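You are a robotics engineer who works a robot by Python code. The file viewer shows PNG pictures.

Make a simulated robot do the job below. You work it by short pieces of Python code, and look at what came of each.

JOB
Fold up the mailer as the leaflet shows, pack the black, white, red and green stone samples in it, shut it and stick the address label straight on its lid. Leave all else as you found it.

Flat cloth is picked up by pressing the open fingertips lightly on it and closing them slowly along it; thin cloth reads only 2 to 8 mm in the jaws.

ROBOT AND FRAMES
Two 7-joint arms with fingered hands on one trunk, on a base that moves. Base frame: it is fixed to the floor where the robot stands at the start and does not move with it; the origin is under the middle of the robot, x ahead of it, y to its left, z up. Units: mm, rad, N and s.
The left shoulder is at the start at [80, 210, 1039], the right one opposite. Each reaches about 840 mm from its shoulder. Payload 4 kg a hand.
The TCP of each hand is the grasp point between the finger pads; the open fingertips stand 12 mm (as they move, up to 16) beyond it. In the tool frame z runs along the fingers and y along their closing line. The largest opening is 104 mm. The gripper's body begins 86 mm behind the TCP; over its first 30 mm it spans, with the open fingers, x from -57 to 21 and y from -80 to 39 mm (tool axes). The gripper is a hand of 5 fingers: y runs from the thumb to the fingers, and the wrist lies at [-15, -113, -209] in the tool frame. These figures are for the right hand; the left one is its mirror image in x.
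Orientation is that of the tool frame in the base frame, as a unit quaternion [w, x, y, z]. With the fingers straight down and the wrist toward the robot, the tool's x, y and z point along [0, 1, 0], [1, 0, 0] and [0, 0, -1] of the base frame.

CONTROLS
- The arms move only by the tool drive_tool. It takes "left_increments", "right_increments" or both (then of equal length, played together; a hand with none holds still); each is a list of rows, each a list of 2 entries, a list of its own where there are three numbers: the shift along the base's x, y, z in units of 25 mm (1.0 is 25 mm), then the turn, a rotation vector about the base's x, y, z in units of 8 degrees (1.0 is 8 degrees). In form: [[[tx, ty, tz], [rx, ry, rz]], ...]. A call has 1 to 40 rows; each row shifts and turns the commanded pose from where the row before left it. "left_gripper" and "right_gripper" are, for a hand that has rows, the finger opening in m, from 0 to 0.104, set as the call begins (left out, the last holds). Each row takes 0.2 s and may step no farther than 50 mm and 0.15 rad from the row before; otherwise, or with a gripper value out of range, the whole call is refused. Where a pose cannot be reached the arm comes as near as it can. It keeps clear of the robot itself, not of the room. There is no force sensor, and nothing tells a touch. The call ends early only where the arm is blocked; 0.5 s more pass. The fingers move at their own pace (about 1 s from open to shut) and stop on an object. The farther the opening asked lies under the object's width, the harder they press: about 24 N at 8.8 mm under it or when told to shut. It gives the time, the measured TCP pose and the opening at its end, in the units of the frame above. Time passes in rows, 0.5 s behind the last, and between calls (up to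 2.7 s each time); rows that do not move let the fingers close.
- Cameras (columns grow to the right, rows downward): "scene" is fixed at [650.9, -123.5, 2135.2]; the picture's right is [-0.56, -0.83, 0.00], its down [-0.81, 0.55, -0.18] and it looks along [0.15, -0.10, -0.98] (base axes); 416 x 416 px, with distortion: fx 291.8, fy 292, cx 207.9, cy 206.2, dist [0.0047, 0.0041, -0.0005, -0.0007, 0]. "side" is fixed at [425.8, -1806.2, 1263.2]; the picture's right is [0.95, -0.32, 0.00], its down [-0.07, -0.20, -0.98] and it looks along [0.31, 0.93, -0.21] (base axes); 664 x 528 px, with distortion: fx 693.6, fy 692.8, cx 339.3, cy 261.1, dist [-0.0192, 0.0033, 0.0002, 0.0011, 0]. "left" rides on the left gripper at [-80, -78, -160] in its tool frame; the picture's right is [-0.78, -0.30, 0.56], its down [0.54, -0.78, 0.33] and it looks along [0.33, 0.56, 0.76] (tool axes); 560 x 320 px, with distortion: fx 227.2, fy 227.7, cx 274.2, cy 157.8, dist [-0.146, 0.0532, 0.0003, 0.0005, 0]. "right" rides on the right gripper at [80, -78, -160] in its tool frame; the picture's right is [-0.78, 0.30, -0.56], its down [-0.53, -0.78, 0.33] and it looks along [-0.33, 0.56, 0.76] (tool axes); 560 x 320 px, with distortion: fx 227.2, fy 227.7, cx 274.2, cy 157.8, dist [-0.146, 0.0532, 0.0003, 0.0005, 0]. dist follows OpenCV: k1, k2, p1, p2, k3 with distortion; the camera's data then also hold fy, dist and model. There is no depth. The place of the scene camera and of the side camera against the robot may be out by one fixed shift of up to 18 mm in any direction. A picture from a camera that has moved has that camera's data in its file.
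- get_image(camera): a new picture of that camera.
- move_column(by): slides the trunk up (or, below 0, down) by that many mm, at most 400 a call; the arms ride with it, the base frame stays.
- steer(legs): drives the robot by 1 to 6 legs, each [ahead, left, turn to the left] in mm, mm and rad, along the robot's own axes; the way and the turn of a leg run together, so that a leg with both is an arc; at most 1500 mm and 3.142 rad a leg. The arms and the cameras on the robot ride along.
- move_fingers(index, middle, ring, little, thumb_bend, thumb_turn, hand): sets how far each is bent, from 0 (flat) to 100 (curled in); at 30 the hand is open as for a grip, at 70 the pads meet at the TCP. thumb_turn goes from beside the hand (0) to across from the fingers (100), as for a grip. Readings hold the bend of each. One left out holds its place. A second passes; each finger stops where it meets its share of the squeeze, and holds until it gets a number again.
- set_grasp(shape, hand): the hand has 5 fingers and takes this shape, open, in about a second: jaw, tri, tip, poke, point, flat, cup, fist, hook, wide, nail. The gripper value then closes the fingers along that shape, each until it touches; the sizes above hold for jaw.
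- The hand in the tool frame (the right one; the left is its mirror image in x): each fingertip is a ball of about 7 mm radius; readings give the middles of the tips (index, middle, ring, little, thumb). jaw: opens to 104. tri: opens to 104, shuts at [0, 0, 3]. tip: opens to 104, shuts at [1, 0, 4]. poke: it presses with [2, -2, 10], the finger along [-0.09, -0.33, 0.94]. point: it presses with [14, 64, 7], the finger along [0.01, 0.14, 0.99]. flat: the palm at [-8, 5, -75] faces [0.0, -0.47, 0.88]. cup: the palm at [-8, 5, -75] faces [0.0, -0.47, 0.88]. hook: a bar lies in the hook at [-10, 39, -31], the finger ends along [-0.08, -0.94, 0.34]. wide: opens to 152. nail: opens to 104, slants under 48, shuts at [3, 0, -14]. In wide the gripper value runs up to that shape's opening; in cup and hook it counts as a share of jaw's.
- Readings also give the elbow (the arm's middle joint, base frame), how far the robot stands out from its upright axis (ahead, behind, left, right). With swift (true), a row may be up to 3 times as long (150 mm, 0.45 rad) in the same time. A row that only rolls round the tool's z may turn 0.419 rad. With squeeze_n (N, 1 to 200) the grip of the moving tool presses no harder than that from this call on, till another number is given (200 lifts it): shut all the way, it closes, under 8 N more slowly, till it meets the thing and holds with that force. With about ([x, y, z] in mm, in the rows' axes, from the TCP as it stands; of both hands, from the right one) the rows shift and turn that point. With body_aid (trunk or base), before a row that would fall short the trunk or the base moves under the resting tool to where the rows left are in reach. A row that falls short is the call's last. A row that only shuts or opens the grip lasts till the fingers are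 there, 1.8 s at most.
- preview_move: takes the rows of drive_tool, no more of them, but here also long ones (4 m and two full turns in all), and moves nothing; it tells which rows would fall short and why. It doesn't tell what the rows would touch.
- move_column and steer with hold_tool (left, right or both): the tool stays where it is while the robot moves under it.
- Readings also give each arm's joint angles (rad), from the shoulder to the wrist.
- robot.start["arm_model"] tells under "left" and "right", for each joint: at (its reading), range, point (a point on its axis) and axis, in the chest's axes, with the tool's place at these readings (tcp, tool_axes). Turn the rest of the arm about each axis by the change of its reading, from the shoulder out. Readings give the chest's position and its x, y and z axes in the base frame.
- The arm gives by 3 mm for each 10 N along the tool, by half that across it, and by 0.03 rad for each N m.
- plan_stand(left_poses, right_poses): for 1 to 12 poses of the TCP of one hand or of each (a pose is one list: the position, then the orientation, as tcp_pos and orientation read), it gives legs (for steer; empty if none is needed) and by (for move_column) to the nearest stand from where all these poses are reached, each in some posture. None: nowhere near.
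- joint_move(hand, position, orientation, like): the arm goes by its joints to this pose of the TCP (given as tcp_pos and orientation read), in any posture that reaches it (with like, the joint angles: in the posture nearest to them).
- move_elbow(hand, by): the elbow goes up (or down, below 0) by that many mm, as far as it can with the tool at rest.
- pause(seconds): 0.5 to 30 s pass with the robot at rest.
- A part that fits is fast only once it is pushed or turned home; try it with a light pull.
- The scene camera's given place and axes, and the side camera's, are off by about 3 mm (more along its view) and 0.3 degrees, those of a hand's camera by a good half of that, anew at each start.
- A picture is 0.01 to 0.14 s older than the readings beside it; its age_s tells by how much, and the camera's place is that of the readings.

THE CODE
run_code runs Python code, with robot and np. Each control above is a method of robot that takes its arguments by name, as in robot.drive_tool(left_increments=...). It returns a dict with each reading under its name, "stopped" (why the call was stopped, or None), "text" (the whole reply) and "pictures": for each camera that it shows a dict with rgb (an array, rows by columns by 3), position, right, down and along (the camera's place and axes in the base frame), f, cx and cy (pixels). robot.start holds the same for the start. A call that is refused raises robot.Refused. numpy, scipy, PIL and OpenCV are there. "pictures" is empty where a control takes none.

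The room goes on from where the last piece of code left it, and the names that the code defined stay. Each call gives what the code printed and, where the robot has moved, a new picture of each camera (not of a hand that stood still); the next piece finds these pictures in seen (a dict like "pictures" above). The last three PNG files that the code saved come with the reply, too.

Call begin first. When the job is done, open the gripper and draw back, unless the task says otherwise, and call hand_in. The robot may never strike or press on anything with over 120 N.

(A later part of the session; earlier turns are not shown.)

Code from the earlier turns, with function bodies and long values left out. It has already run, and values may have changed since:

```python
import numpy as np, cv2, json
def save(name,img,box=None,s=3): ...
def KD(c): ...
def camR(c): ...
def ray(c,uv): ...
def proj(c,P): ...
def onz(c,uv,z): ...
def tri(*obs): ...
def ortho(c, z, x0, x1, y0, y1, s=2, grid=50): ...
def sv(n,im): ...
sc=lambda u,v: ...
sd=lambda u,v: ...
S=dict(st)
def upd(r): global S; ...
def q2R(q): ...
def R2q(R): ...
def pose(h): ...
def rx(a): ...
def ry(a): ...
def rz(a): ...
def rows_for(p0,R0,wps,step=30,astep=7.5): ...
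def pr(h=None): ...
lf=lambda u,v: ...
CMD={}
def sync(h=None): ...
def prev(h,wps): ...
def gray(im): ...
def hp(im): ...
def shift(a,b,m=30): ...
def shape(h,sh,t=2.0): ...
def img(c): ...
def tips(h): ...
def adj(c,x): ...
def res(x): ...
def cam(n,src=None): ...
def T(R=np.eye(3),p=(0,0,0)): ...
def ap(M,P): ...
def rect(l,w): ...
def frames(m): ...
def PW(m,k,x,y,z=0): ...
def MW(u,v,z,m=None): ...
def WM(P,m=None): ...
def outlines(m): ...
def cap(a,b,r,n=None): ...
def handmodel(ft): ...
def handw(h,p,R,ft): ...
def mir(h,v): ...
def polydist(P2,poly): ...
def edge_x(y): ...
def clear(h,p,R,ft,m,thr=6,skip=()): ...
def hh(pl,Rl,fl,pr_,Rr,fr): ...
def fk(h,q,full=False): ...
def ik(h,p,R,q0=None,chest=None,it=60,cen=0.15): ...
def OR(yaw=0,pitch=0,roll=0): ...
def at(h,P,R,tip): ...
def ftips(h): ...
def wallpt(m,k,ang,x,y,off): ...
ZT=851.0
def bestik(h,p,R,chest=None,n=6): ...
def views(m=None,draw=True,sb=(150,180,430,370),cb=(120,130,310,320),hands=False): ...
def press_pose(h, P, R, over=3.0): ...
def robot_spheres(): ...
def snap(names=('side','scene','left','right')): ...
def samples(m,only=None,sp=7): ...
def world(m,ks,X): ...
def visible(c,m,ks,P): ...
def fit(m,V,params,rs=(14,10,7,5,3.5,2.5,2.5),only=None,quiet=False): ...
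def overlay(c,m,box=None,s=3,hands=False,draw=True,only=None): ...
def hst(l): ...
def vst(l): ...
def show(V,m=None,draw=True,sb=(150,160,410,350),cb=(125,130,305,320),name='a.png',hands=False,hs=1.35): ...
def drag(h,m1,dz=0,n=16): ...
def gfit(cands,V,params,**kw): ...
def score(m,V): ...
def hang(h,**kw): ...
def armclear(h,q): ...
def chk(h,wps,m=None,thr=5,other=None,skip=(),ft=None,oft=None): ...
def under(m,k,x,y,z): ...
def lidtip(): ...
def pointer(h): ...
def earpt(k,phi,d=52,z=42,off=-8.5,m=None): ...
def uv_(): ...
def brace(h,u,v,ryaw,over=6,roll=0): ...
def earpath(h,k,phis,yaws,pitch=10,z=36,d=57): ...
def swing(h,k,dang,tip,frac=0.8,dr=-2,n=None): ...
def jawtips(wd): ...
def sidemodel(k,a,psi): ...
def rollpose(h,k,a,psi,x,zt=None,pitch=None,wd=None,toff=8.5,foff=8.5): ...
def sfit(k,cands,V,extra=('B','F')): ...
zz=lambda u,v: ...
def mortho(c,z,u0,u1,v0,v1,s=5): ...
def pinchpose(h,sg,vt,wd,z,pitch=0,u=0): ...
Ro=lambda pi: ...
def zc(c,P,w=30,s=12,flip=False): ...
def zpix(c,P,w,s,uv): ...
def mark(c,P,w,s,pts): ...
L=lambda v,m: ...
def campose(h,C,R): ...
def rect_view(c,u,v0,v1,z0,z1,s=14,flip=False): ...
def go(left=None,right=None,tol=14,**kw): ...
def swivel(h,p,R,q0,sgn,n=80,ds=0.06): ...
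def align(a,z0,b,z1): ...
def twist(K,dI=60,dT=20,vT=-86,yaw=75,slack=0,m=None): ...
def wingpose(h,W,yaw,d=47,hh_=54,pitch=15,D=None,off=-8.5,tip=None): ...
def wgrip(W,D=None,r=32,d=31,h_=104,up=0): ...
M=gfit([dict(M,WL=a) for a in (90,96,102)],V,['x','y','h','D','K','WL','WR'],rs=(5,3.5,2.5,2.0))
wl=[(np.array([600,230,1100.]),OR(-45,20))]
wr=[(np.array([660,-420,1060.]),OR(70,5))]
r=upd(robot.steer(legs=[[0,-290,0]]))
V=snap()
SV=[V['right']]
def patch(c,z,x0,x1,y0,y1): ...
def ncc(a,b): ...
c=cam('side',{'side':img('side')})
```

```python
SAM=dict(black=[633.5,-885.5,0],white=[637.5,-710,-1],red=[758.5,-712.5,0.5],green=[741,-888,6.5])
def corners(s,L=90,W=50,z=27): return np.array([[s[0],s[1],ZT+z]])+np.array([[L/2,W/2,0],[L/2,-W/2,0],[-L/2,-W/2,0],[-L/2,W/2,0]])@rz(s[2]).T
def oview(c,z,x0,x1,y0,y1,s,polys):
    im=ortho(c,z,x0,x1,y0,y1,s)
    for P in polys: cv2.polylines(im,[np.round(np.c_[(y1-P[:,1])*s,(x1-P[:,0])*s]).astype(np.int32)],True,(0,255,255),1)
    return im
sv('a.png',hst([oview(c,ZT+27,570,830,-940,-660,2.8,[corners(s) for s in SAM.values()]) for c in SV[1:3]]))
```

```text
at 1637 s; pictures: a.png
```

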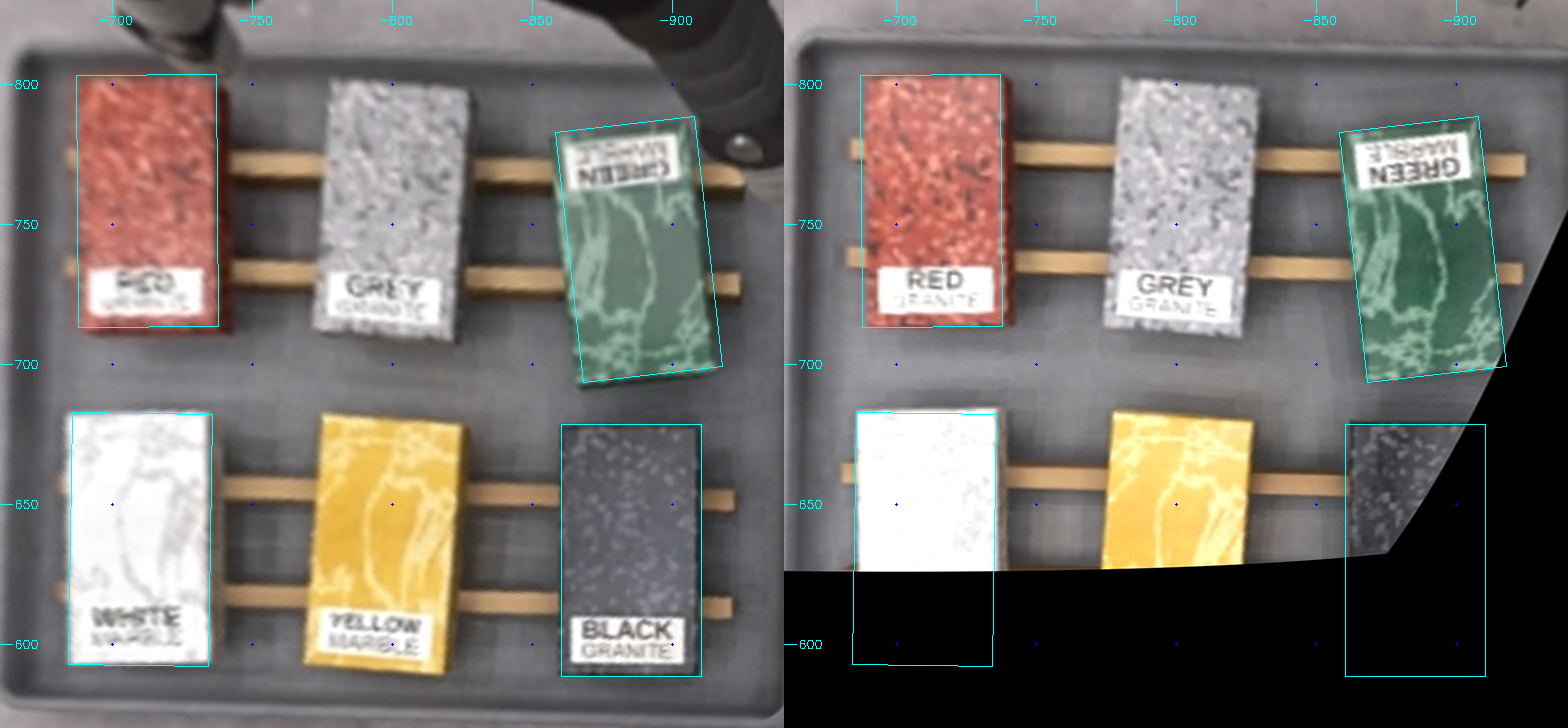

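```python
GR=dict(black=[633,-885.5],white=[637,-710],red=[757,-712.5],green=[751,-887])
shape('right','tri',1.0); go(right=CMD['right'],right_gripper=0.066,hold=5); FT=ftips('right'); print(FT.round(1).tolist())
def gpose(n,z): return (np.array([GR[n][0],GR[n][1],ZT+z+3.3]),OR(90+SAM[n][2],0))
def bpose(u,v,z): return (MW(u,v,z+3.3),OR(M['h'],0))
for n in GR: q,e,mg,el=ik('right',*gpose(n,23.5)); print(n,e,mg,el.round())
V=snap(); M=gfit([M],V,['x','y','h','D'],rs=(7,5,3.5,2.5))
chk('right',[bpose(0,47,9.5),bpose(0,-47,9.5),bpose(0,-47,110),bpose(-20,-47,125)],thr=12,skip=('base',))
t=prev('right',[gpose('black',90),gpose('black',23.5)]); print(t[:80])
go(right=gpose('black',90),step=18); go(right=gpose('black',45),step=10); sync('right'); go(right=gpose('black',40),step=5); print(tips('right')[[0,1,4]]-[0,0,ZT])
c=img('right'); sv('a.png',hst([oview(c,ZT+27,570,720,-950,-820,4,[corners(SAM['black'])]),overlay(c,M,(150,100,400,320),2.7,draw=False)]))
```

```text
right err [-0.3 -2.1 -0.2] 0.4
[[9.4, 40.0, 4.1], [-9.6, 39.6, 4.1], [-24.4, -6.9, -54.6], [-36.3, -8.2, -61.9], [0.7, -40.2, 2.5]]
black 0.0 0.28 [ 365. -900. 1110.]
white 0.0 0.5 [ 357. -889. 1077.]
red 0.0 0.46 [ 473. -849. 1085.]
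green 109.9 0.0 [ 550. -801. 1143.]
best 0.842 {'x': 697.6, 'y': -187.1, 'h': 14.3, 'D': -15.2}
0 [ 686. -142.  864.] ik 0.0 0.75 arm 172 hh 50 {'table:index': 1.7, 'table:middle': 1.7, 'table:thumb': 2.3}
1 [ 709. -233.  864.] ik 0.0 0.69 arm 147 hh 83 {'table:index': 1.7, 'table:middle': 1.7, 'table:thumb': 2.3}
2 [ 709. -233.  964.] ik 0.0 0.53 arm 197 hh 47 {}
3 [ 690. -238.  979.] ik 0.0 0.49 arm 212 hh 60 {}
every row is in reach
right fingertips at the last pose, as now bent (base frame
right err [ 0.6 -1.8 -1.8] 0.4
right err [ 0.4 -2.6 -0.3] 0.4
right err [-0.4 -0.9 -2.3] 0.3
[[ 623.4 -846.4   36.8]
 [ 642.4 -846.8   36.8]
 [ 631.7 -926.6   38.6]]
at 1647 s; pictures: scene, right, side, a.png
```

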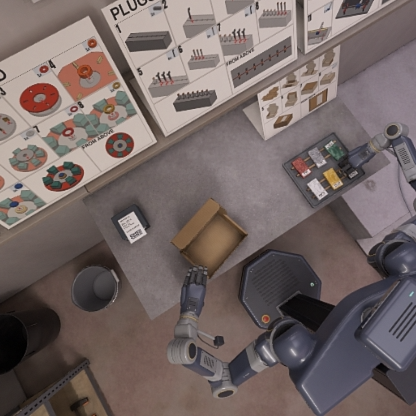

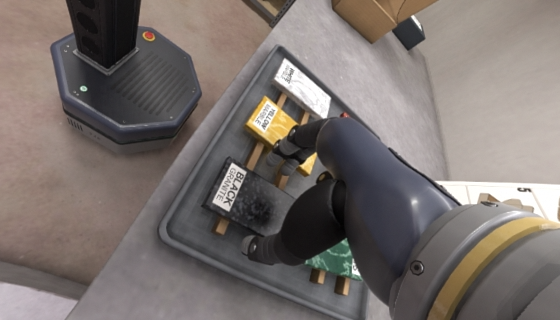

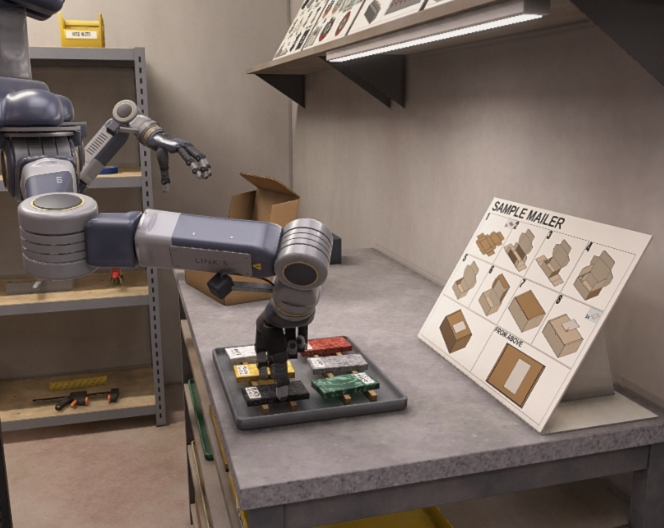

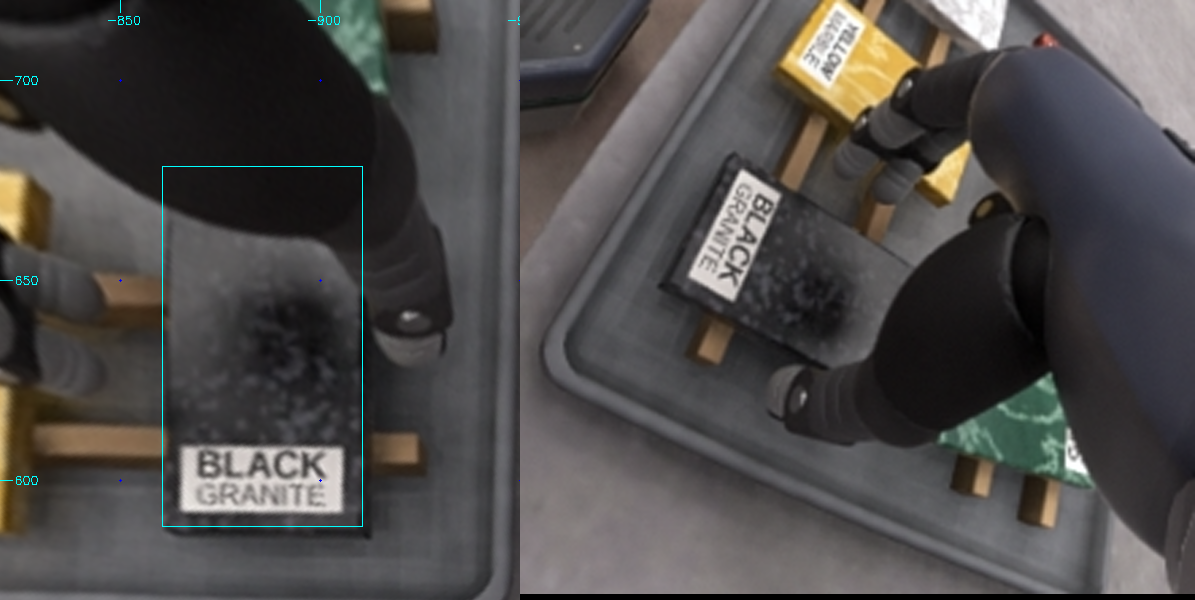

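```python
def fine(h,tgt,step=4,**kw):
    go(**{h:tgt},step=step,**kw); e=pose(h)[0]-tgt[0]
    if np.linalg.norm(e)>1.2:
        go(**{h:(tgt[0]-0.8*e,tgt[1],2)},**kw); CMD[h]=tgt
    return pose(h)[0]-tgt[0]
go(left=(np.array([600,90,1120.]),OR(-45,20)),step=20)
print(fine('right',gpose('black',29))); go(right=gpose('black',23.5),step=3); print(tips('right')[[0,1,4]]-[0,0,ZT])
go(right=CMD['right'],right_gripper=0.0,squeeze_n=15,hold=3); print(S['right_grip_width'],tips('right')[[0,1,4]]-[0,0,ZT])
c0=img('right'); go(right=gpose('black',50),step=5); c1=img('right'); print(S['right_grip_width'])
cs=cam('side',{'side':img('side')})
sv('a.png',hst([overlay(c0,M,(170,110,370,290),2.7,draw=False),overlay(c1,M,(170,110,370,290),2.7,draw=False),overlay(cs,M,(230,340,330,420),5,draw=False)]))
```

```text
left err [-1.  -2.1  0.8] 0.4
right err [ 2.5  1.9 -0.2] 0.2
right err [ 0.2  1.5 -0.7] 0.3
[-1.8  0.  -0.5]
right err [-0.6 -0.8 -1.2] 0.2
[[ 623.2 -846.3   21.5]
 [ 642.2 -846.7   21.5]
 [ 631.5 -926.5   23.1]]
right err [-0.8 -0.8 -1.4] 0.3
43.5 [[ 624.7 -857.4   20.9]
 [ 641.5 -858.    21.1]
 [ 632.2 -918.3   22.5]]
right err [-2.6 -1.9 -0.8] 0.2
43.4
at 1655 s; pictures: scene, right, left, side, a.png
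```

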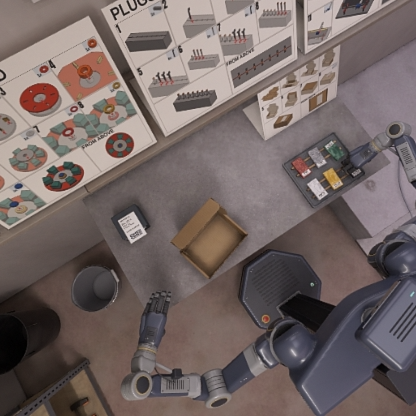

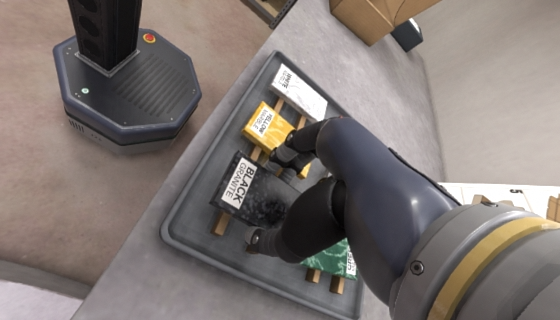

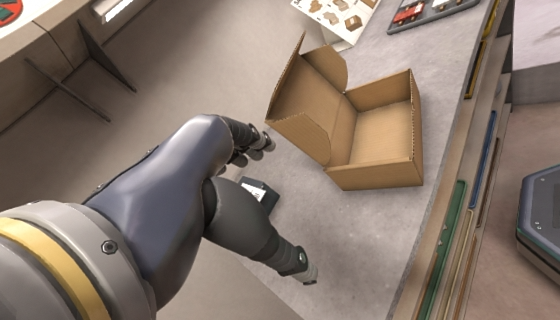

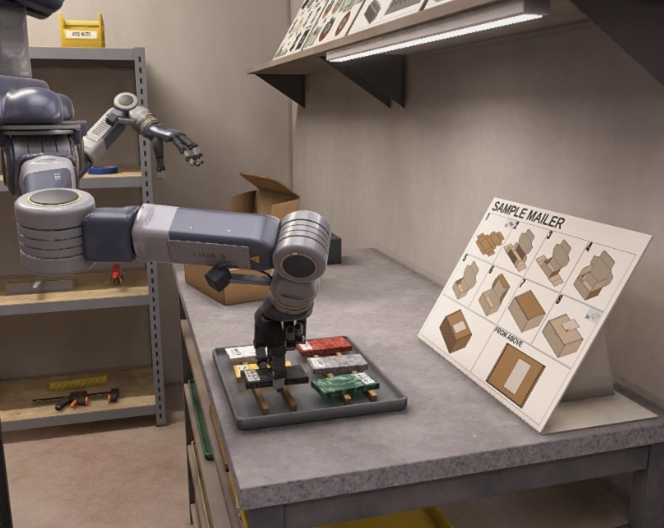

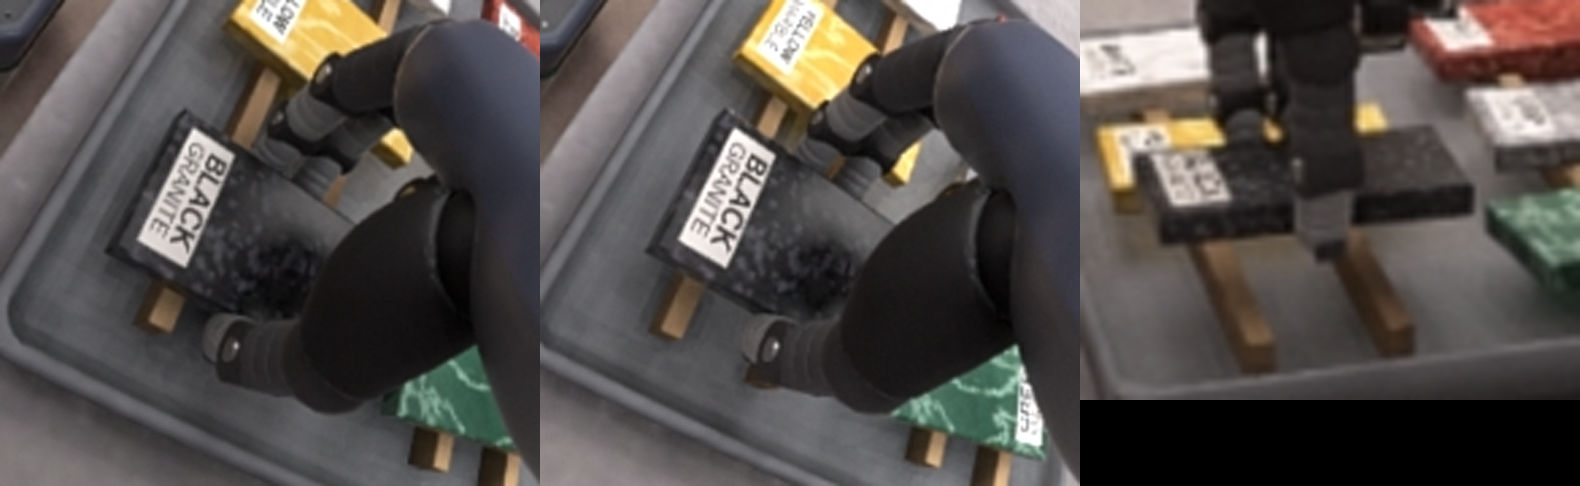

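```python
def carry(n,v,zt):
    w=[gpose(n,110),(np.array([680,-520,ZT+140.]),OR(55,0)),bpose(-15,v-60 if v>0 else v,128),bpose(-8,v,120),bpose(0,v,85)]
    chk('right',w[2:],thr=15); t=prev('right',w+[bpose(0,v,zt)]); print(t[:70]); assert t.startswith('every')
    go(right=w,step=16,astep=5); print(S['right_grip_width']); sync('right')
    print(fine('right',bpose(0,v,zt+10),step=6))
carry('black',47,9.5)
c=img('right'); sv('a.png',hst([overlay(c,M,(100,40,400,320),2.5,draw=True),mortho(c,ZT*0+21,-90,90,-20,120,3.5)])); print(WM(tips('right'))[[0,1,4]])
```

```text
0 [ 686. -203.  982.] ik 0.0 0.49 arm 225 hh 164 {}
1 [ 678. -144.  974.] ik 0.0 0.53 arm 244 hh 110 {}
2 [ 686. -142.  939.] ik 0.0 0.59 arm 223 hh 109 {}
every row is in reach
right fingertips at the last pose, as now bent (
right err [-1.1 -2.9 -0.3] 0.4
43.0
right err [ 0.6  1.7 -0.3] 0.4
right err [ 1.4  1.1 -0.7] 0.4
[ 0.9 -0.2 -0.5]
[[ 29.8  54.   17.8]
 [ 29.1  37.2  18. ]
 [-31.2  46.6  19.4]]
at 1671 s; pictures: scene, right, side, a.png
```

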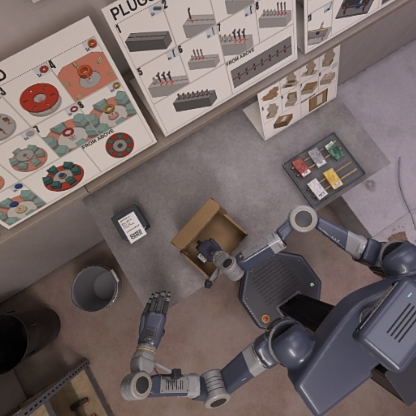

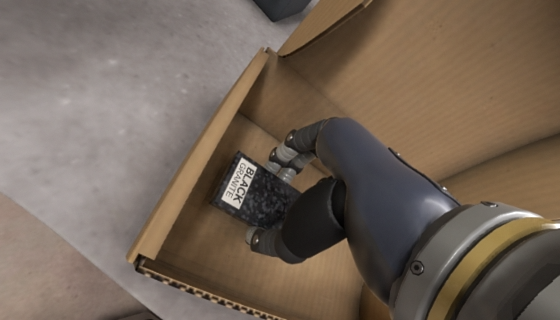

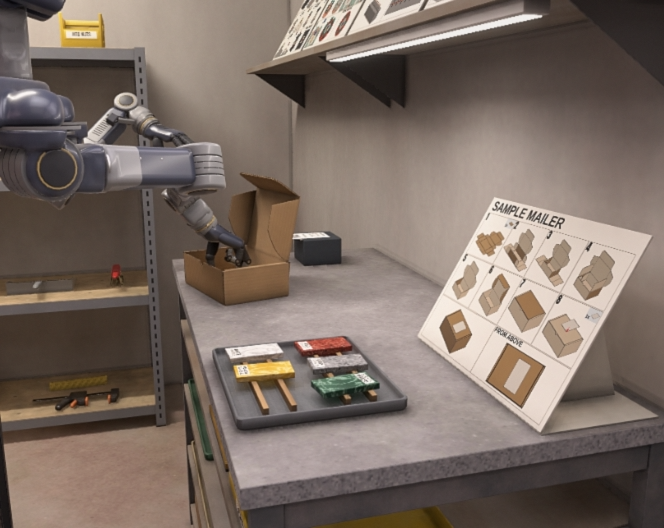

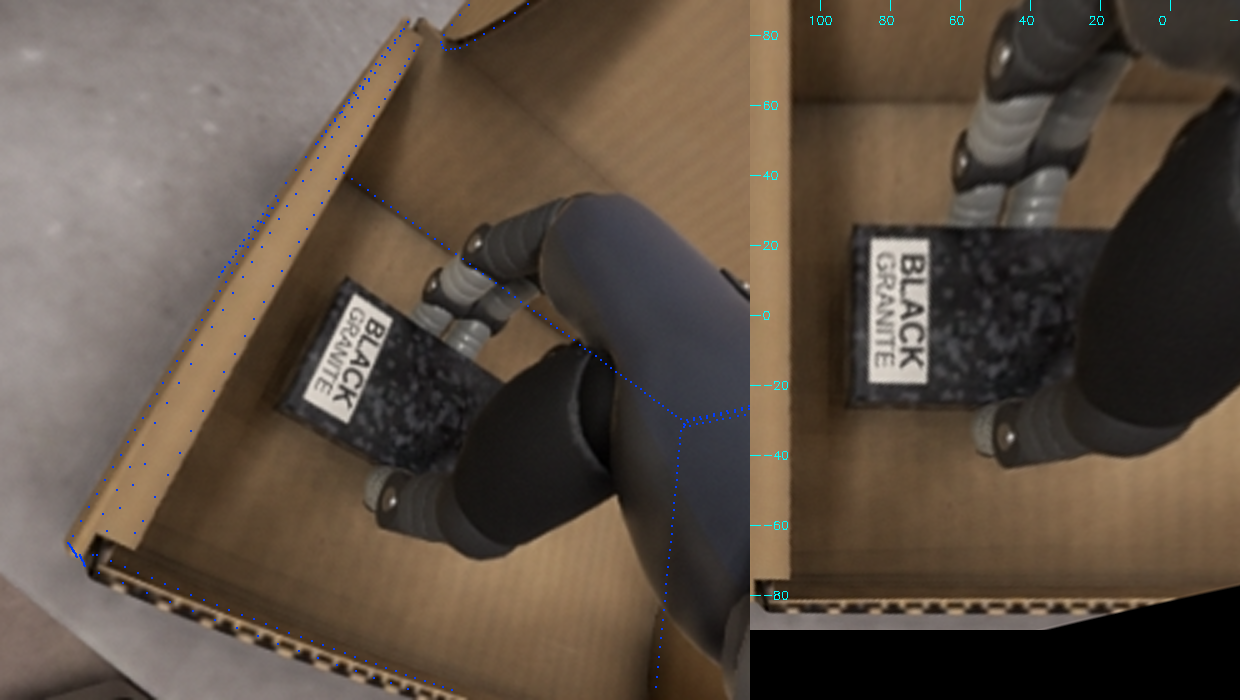

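```python
def release(v,zt):
    go(right=bpose(0,v,zt),step=2.5); print('down',WM(tips('right'))[[0,1,4],2],pose('right')[0]-CMD['right'][0])
    go(right=CMD['right'],right_gripper=0.05,hold=2); go(right=CMD['right'],right_gripper=0.066,hold=2)
    go(right=[bpose(0,v,zt+20)],step=5); c=img('right'); go(right=[bpose(-3,v,100),bpose(-15,v,128)],step=14); return c
def fetch(n,z=24.3):
    w=[(np.array([670,-480,ZT+150.]),OR(55,0)),gpose(n,110),gpose(n,45)]; t=prev('right',w+[gpose(n,z)]); print(t[:70]); assert t.startswith('every')
    go(right=w,step=20,astep=6); sync('right'); print(fine('right',gpose(n,31))); c0=img('right')
    go(right=gpose(n,z),step=3); print(tips('right')[[0,1,4]]-[0,0,ZT])
    go(right=CMD['right'],right_gripper=0.0,squeeze_n=15,hold=3); print(S['right_grip_width'],tips('right')[[0,1,4]]-[0,0,ZT])
    go(right=gpose(n,50),step=5); print(S['right_grip_width']); return c0,img('right')
ca=release(47,10.0); c0,c1=fetch('white')
sv('a.png',hst([overlay(c,M,(150,90,370,300),2.3,draw=False) for c in (ca,c0,c1)]))
```

```text
down [ 9.9 10.  11.5] [0.5 0.9 1.1]
right err [ 2.4 -0.7  2.3] 0.4
every row is in reach
right fingertips at the last pose, as now bent (
right err [-0.  -0.8  1.6] 0.3
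[ 0.   0.5 -1.5]
right err [ 0.5  0.8 -2.4] 0.3
[[ 630.6 -668.4   21.5]
 [ 647.7 -669.7   21.4]
 [ 637.1 -750.2   22.1]]
right err [ 0.3  0.7 -2.2] 0.3
43.2 [[ 628.2 -680.8   20.8]
 [ 646.9 -681.1   21. ]
 [ 636.9 -740.1   22.1]]
right err [ 1.2  0.9 -2. ] 0.3
42.7
at 1693 s; pictures: scene, right, side, a.png
```

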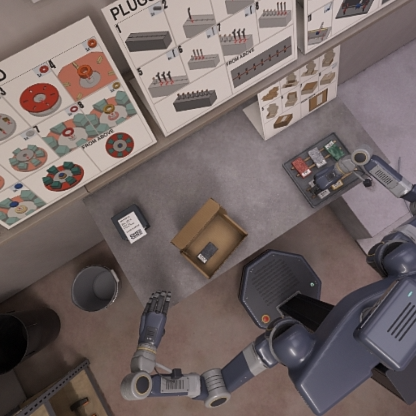

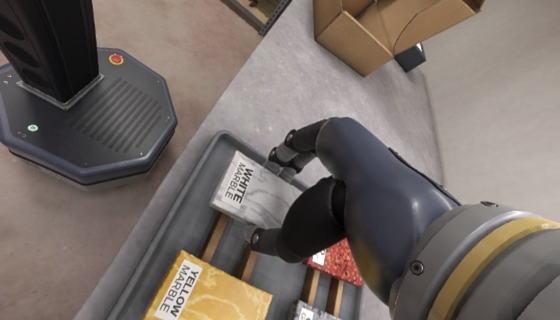

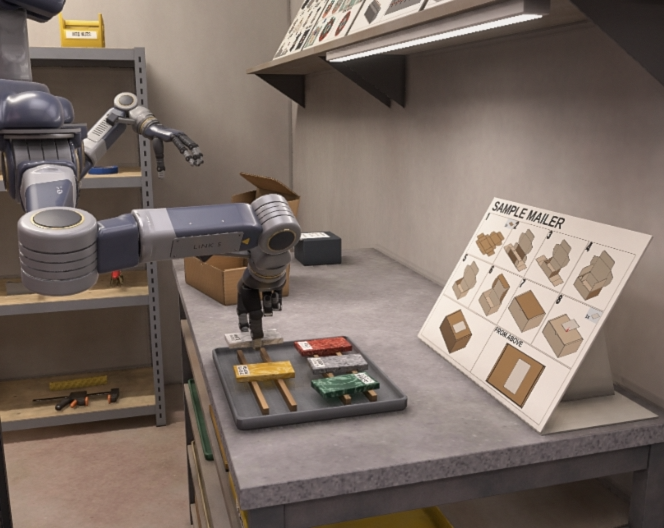

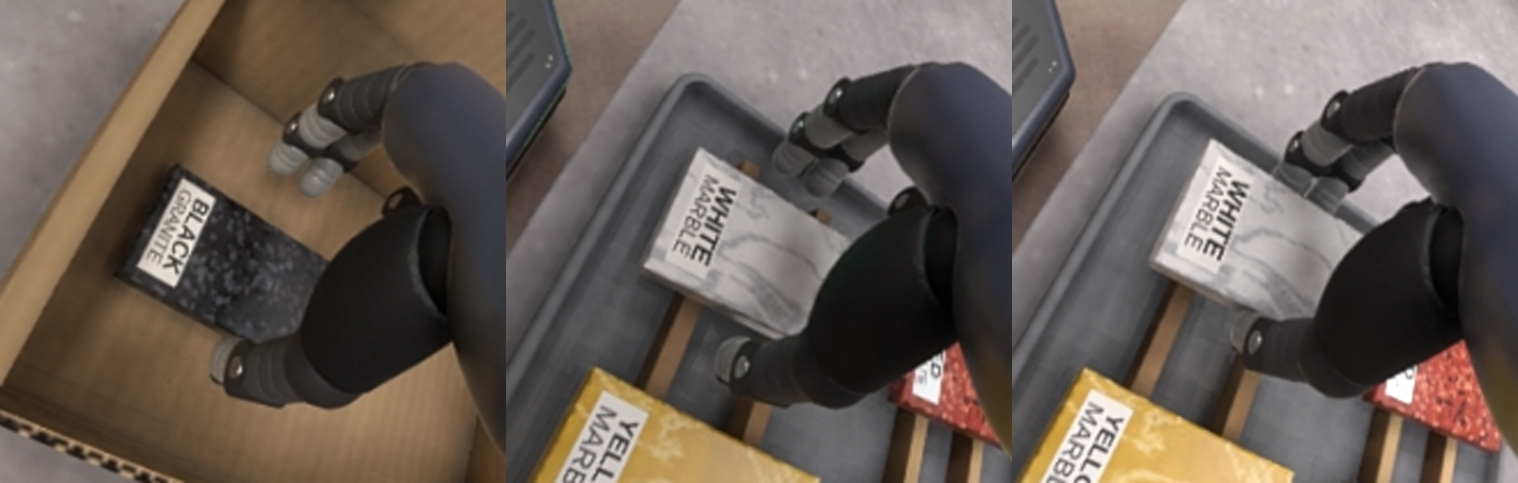

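```python
carry('white',-48,9.5); ca=release(-48,10.0)
V=snap(); M=gfit([M],V,['x','y','h','D'],rs=(5,3.5,2.5))
c0,c1=fetch('red',25.5)
sv('a.png',vst([hst([overlay(c,M,(150,90,370,300),2.3,draw=False) for c in (ca,c0,c1)]),mortho(V['right'],12.5,-90,90,-120,120,3)]))
```

```text
0 [ 695. -237.  982.] ik 0.0 0.5 arm 218 hh 196 {}
1 [ 702. -236.  974.] ik 0.0 0.52 arm 214 hh 192 {}
2 [ 709. -234.  939.] ik 0.0 0.58 arm 192 hh 191 {'WR:palm': 10.4}
every row is in reach
right fingertips at the last pose, as now bent (
right err [-0.4  1.2 -1. ] 0.1
43.3
right err [-0.6 -2.6  0.3] 0.1
[-0.3  1.3 -1.2]
down [ 8.8  9.5 10.2] [-0.6  0.2  0. ]
right err [1.2 1.2 0.2] 0.1
best 0.835 {'x': 697.8, 'y': -187.0, 'h': 14.4, 'D': -14.9}
every row is in reach
right fingertips at the last pose, as now bent (
[-0.7  0.6  0. ]
[[ 747.  -672.    23.4]
 [ 765.3 -672.1   24. ]
 [ 756.5 -752.7   25.3]]
41.9 [[ 746.8 -686.9   24.7]
 [ 764.8 -686.5   24.6]
 [ 756.6 -746.7   25. ]]
41.4
at 1725 s; pictures: scene, right, side, a.png
```

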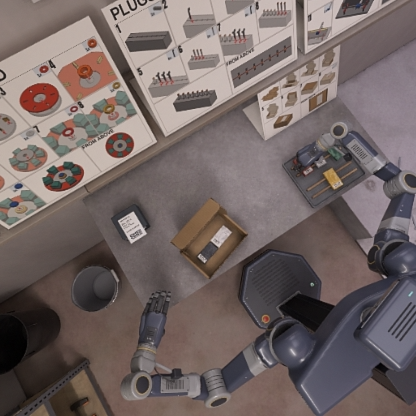

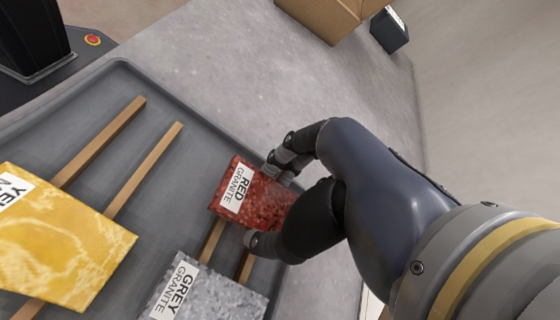

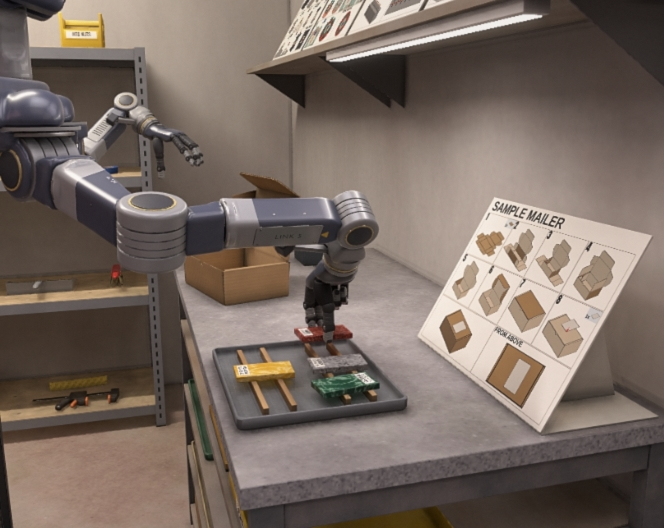

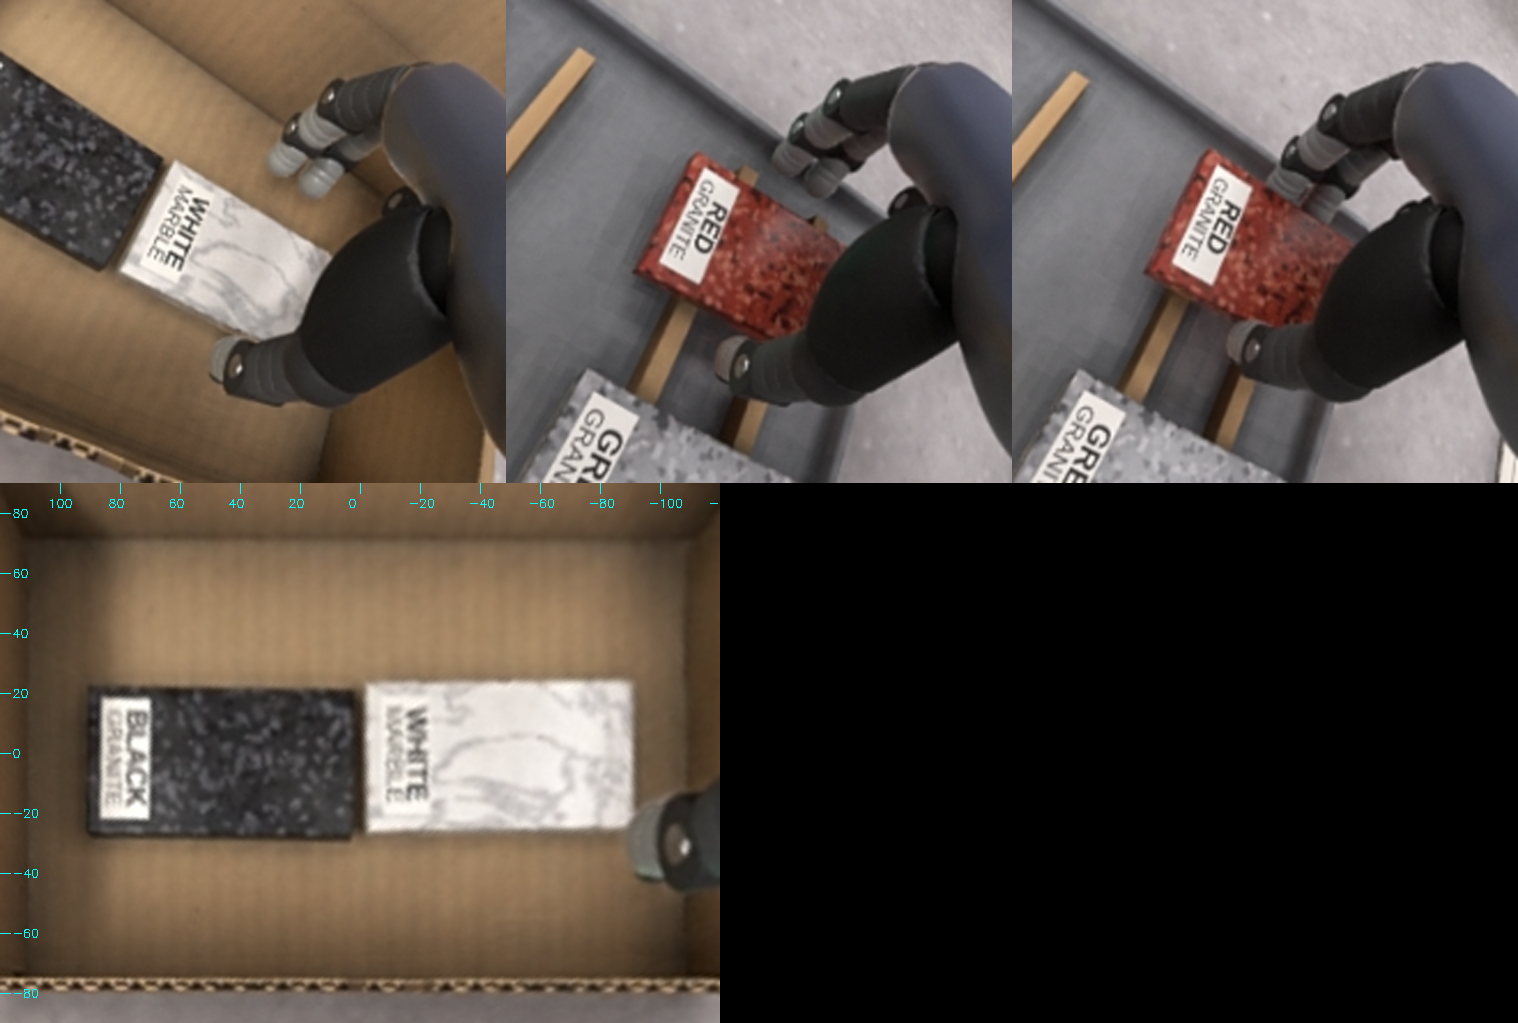

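```python
carry('red',-47,20); ca=release(-47,20.0)
go(right=(np.array([670,-480,ZT+170.]),OR(55,0)),step=20)
r=upd(robot.steer(legs=[[0,-90,0]])); sync(); print(r['stopped'],S['robot x, y, heading'])
q,e,mg,el=ik('right',*gpose('green',23.5)); print(e,mg)
go(right=gpose('green',70),step=20); c=img('right')
sv('a.png',hst([overlay(ca,M,(150,90,370,300),2.3,draw=False),oview(c,ZT+27,660,820,-950,-760,3.2,[corners(SAM['green'])])]))
```

```text
0 [ 695. -236.  982.] ik 0.0 0.53 arm 231 hh 195 {}
1 [ 702. -235.  974.] ik 0.0 0.54 arm 221 hh 192 {}
2 [ 710. -233.  939.] ik 0.0 0.59 arm 196 hh 190 {'WR:palm': 11.2}
every row is in reach
right fingertips at the last pose, as now bent (
right err [ 0.5  3.6 -1.5] 0.3
40.7
right err [-1.1 -1.  -0.5] 0.3
right err [-0.9  1.8  0.1] 0.3
[-0.   2.5  0.5]
right err [-0.8  2.2  0.1] 0.3
down [19.6 19.4 20.6] [-0.8  2.2  0.1]
right err [-0.8  2.2  0.6] 0.3
right err [-0.7  2.2  0.6] 0.3
right err [-1.3  1.2 -0.1] 0.3
right err [0.  0.9 2. ] 0.2
right err [-0.8  1.   1.9] 0.2
None [238.4, -495.0, 0.003]
0.0 0.29
at 1752 s; pictures: scene, right, left, side, a.png
```

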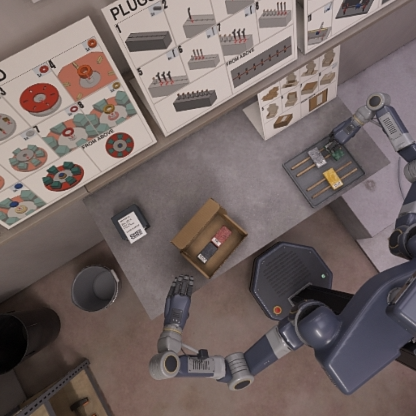

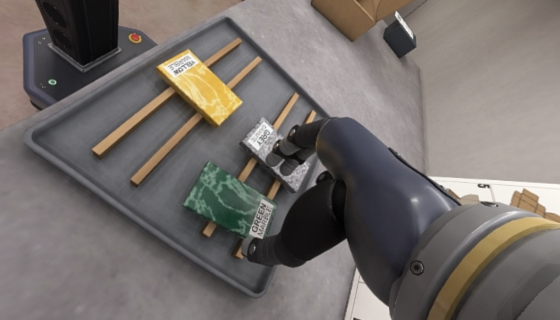

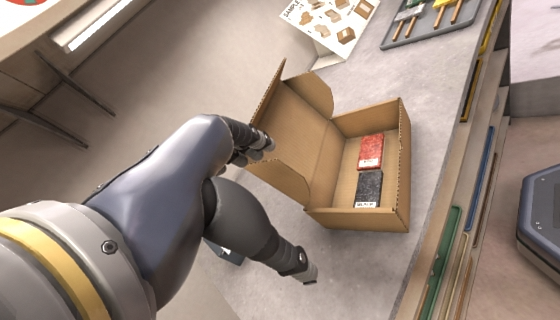

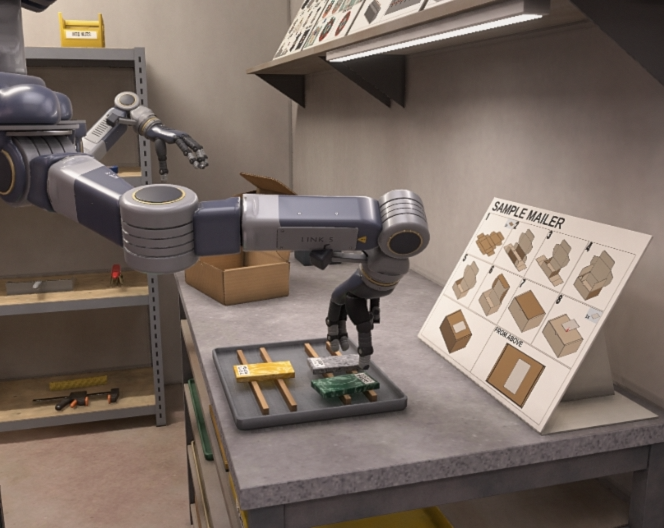

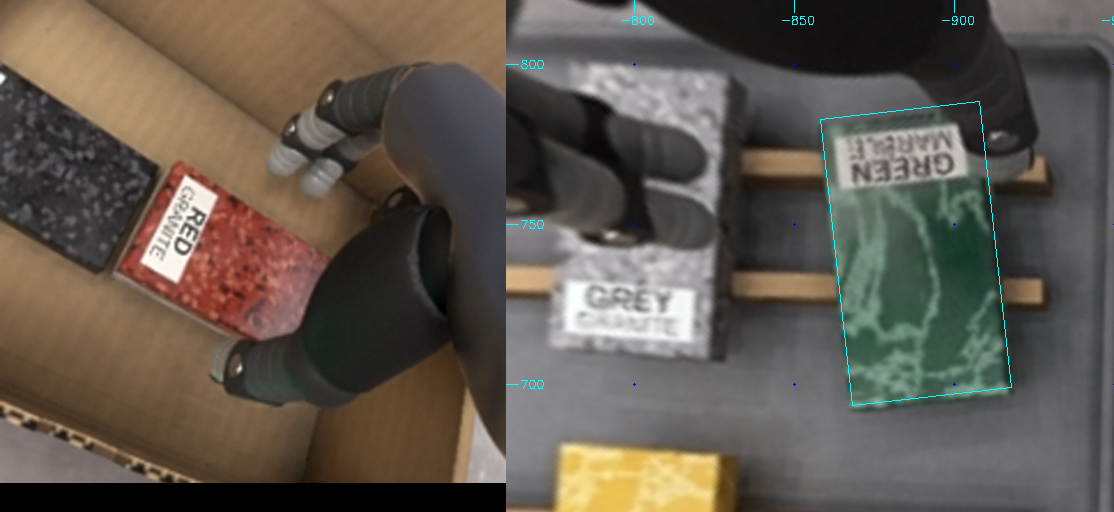

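```python
GR['green']=[753,-886.6]; n='green'
go(right=gpose(n,45),step=8); sync('right'); print(fine('right',gpose(n,31))); c0=img('right')
go(right=gpose(n,24.3),step=3); print(tips('right')[[0,1,4]]-[0,0,ZT])
go(right=CMD['right'],right_gripper=0.0,squeeze_n=18,hold=3); print(S['right_grip_width'],tips('right')[[0,1,4]]-[0,0,ZT]); ZG=float(tips('right')[[0,1,4],2].mean()-ZT)
go(right=gpose(n,50),step=5); print(S['right_grip_width']); c1=img('right'); cs=cam('side',{'side':img('side')})
sv('a.png',hst([overlay(c,M,(150,90,370,300),2.3,draw=False) for c in (c0,c1)]+[overlay(cs,M,(290,330,400,420),5,draw=False)]))
```

```text
right err [-0.1  2.7 -0.9] 0.1
right err [-0.1 -2.   0.9] 0.1
right err [ 0.1 -3.6  0.6] 0.1
[ 0.2 -2.  -0.1]
right err [-0.6 -0.5  2.2] 0.3
[[ 738.5 -848.1   26.1]
 [ 757.2 -846.7   26. ]
 [ 757.8 -927.7   26.2]]
right err [0.8 2.6 3. ] 0.6
43.2 [[ 741.5 -853.3   26.8]
 [ 759.4 -853.2   26.8]
 [ 755.8 -913.8   27.6]]
right err [ 0.5 -0.7  1.5] 0.2
42.3
at 1759 s; pictures: scene, right, side, a.png
```

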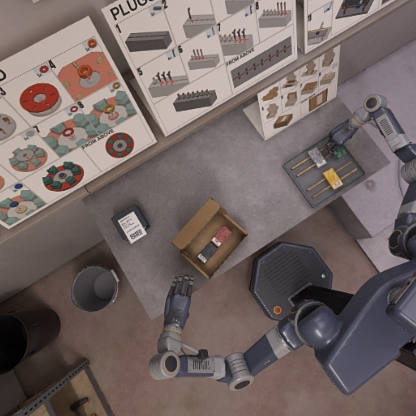

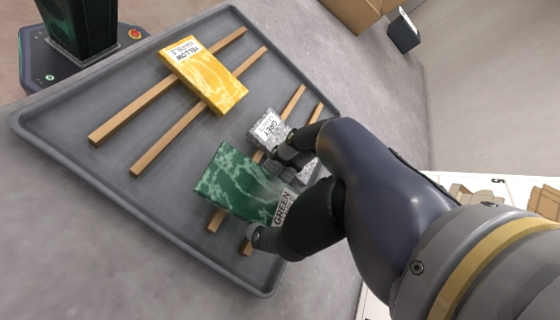

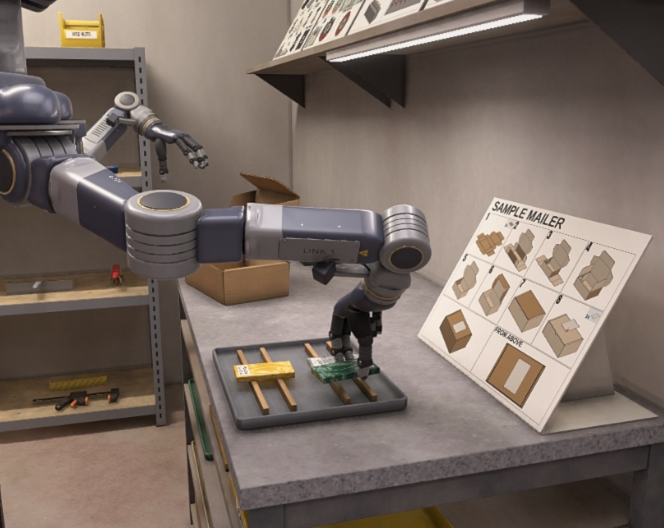

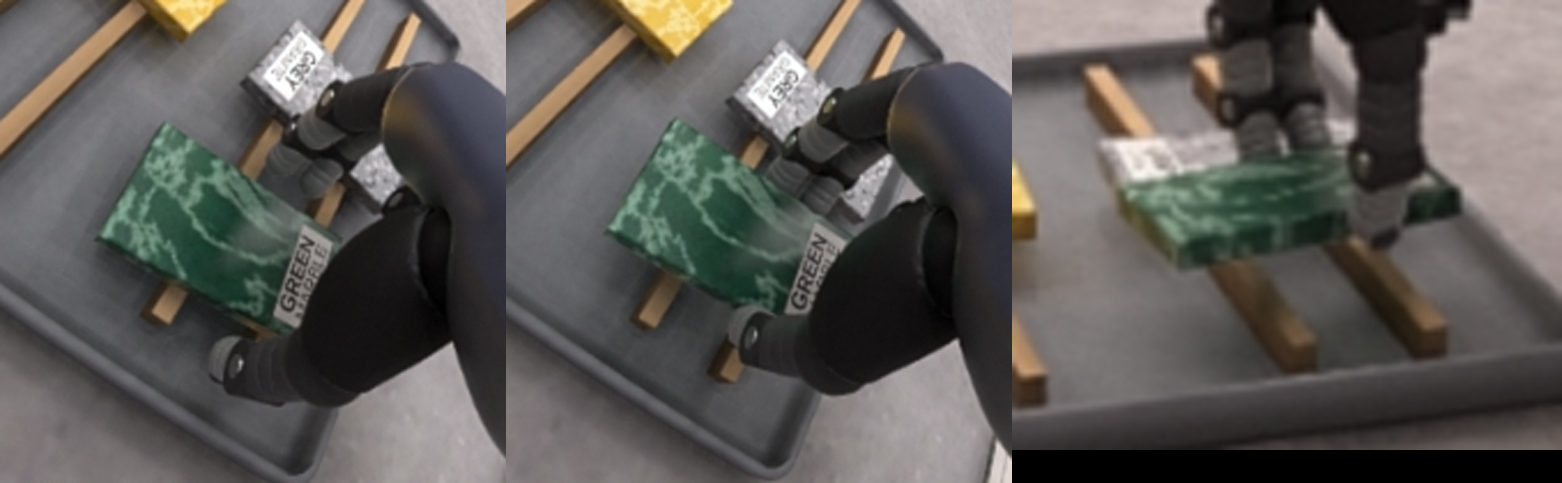

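```python
upd(robot.pause(seconds=3)); c2=img('right'); print(S['right_grip_width'])
a=c1['rgb'][150:230,200:270].astype(float); b=c2['rgb'][150:230,200:270].astype(float); print('diff',np.abs(a-b).mean())
V=snap(); M=gfit([M],V,['x','y','h','D'],rs=(7,5,3.5,2.5))
carry('green',35,22); c=img('right'); print(WM(tips('right'))[[0,1,4]])
sv('a.png',hst([overlay(c2,M,(150,90,370,300),2.3,draw=False),overlay(c,M,(150,90,370,300),2.3,draw=False),mortho(c,33,-60,60,-20,120,4)]))
```

```text
42.3
diff 4.469821428571429
best 0.841 {'x': 695.8, 'y': -187.4, 'h': 14.2, 'D': -15.7}
0 [ 687. -215.  982.] ik 0.0 0.56 arm 225 hh 89 {}
1 [ 679. -155.  974.] ik 0.0 0.52 arm 245 hh 45 {}
2 [ 687. -153.  939.] ik 0.0 0.45 arm 233 hh 44 {}
every row is in reach
right fingertips at the last pose, as now bent (
right err [2.1 0.1 0. ] 0.2
41.9
[-0.4  0.4  0.1]
[[ 30.2  44.3  31.2]
 [ 29.2  26.7  31.9]
 [-29.6  36.1  32.4]]
at 1778 s; pictures: scene, right, side, a.png
```

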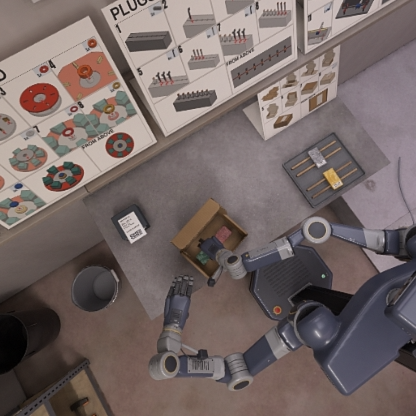

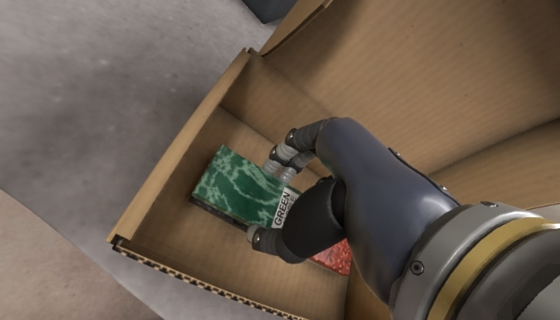

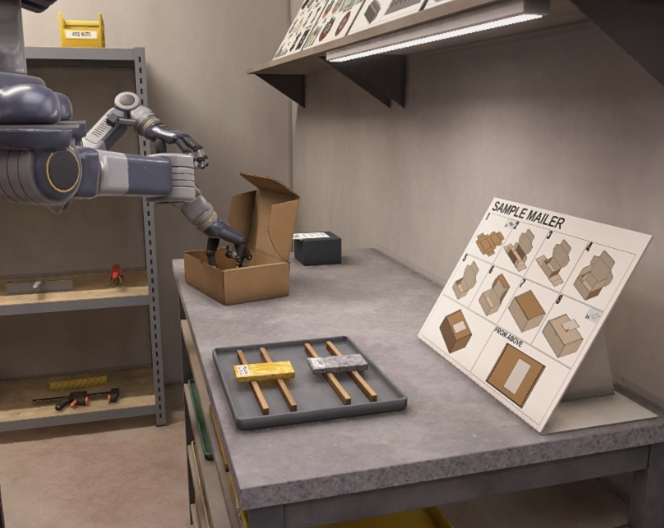

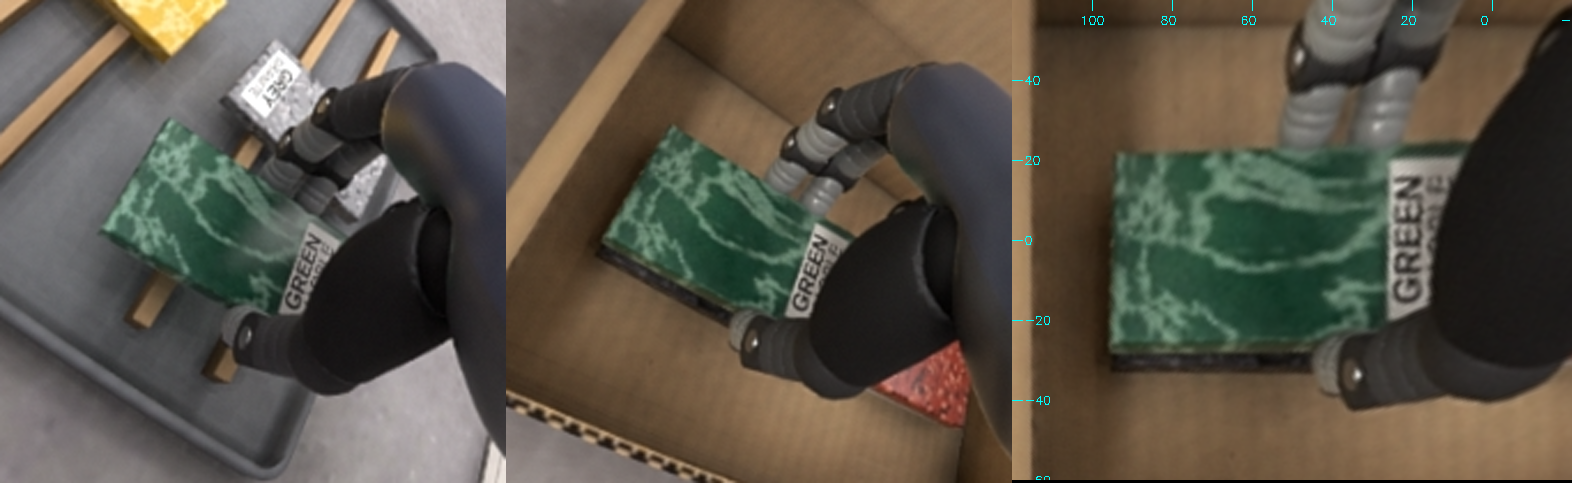

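```python
ca=release(35,21.5); c=img('right')
sv('a.png',hst([overlay(ca,M,(150,90,370,300),2.3,draw=False),mortho(c,22.5,-90,90,-120,120,3)]))
go(right=(np.array([620,-620,1110.]),OR(50,10)),step=22); pr()
r=upd(robot.steer(legs=[[0,310,0]])); sync(); print(r['stopped'],S['robot x, y, heading']); pr()
```

```text
down [20.3 21.  21.5] [-0.6  0.3 -0.3]
right err [-1.8  0.9  0.7] 0.4
left tcp [ 600.3   -3.4 1120.5] z [0.24, -0.24, -0.94] y [0.66, -0.67, 0.34] w 99.5 elb [295.3, -2.7, 1087.3] q [1.61, 1.27, -0.72, 1.29, 1.96, -1.84, -0.98]
right tcp [ 618.2 -619.1 1110.7] z [0.11, 0.14, -0.98] y [0.63, 0.75, 0.18] w 64.2 elb [415.6, -988.3, 1164.9] q [1.19, 1.52, -1.03, 2.18, 1.72, -1.22, 0.17]
t 1790.2
None [240.4, -182.0, 0.0]
left tcp [ 600.9  312.1 1120.1] z [0.24, -0.24, -0.94] y [0.66, -0.67, 0.34] w 99.5 elb [294.5, 310.8, 1086.4] q [1.61, 1.27, -0.72, 1.29, 1.96, -1.84, -0.98]
right tcp [ 619.5 -304.5 1111. ] z [0.11, 0.14, -0.98] y [0.63, 0.75, 0.18] w 64.2 elb [413.9, -672.4, 1166.9] q [1.19, 1.52, -1.03, 2.18, 1.72, -1.22, 0.17]
t 1792.8
at 1793 s; pictures: scene, right, left, side, a.png
```

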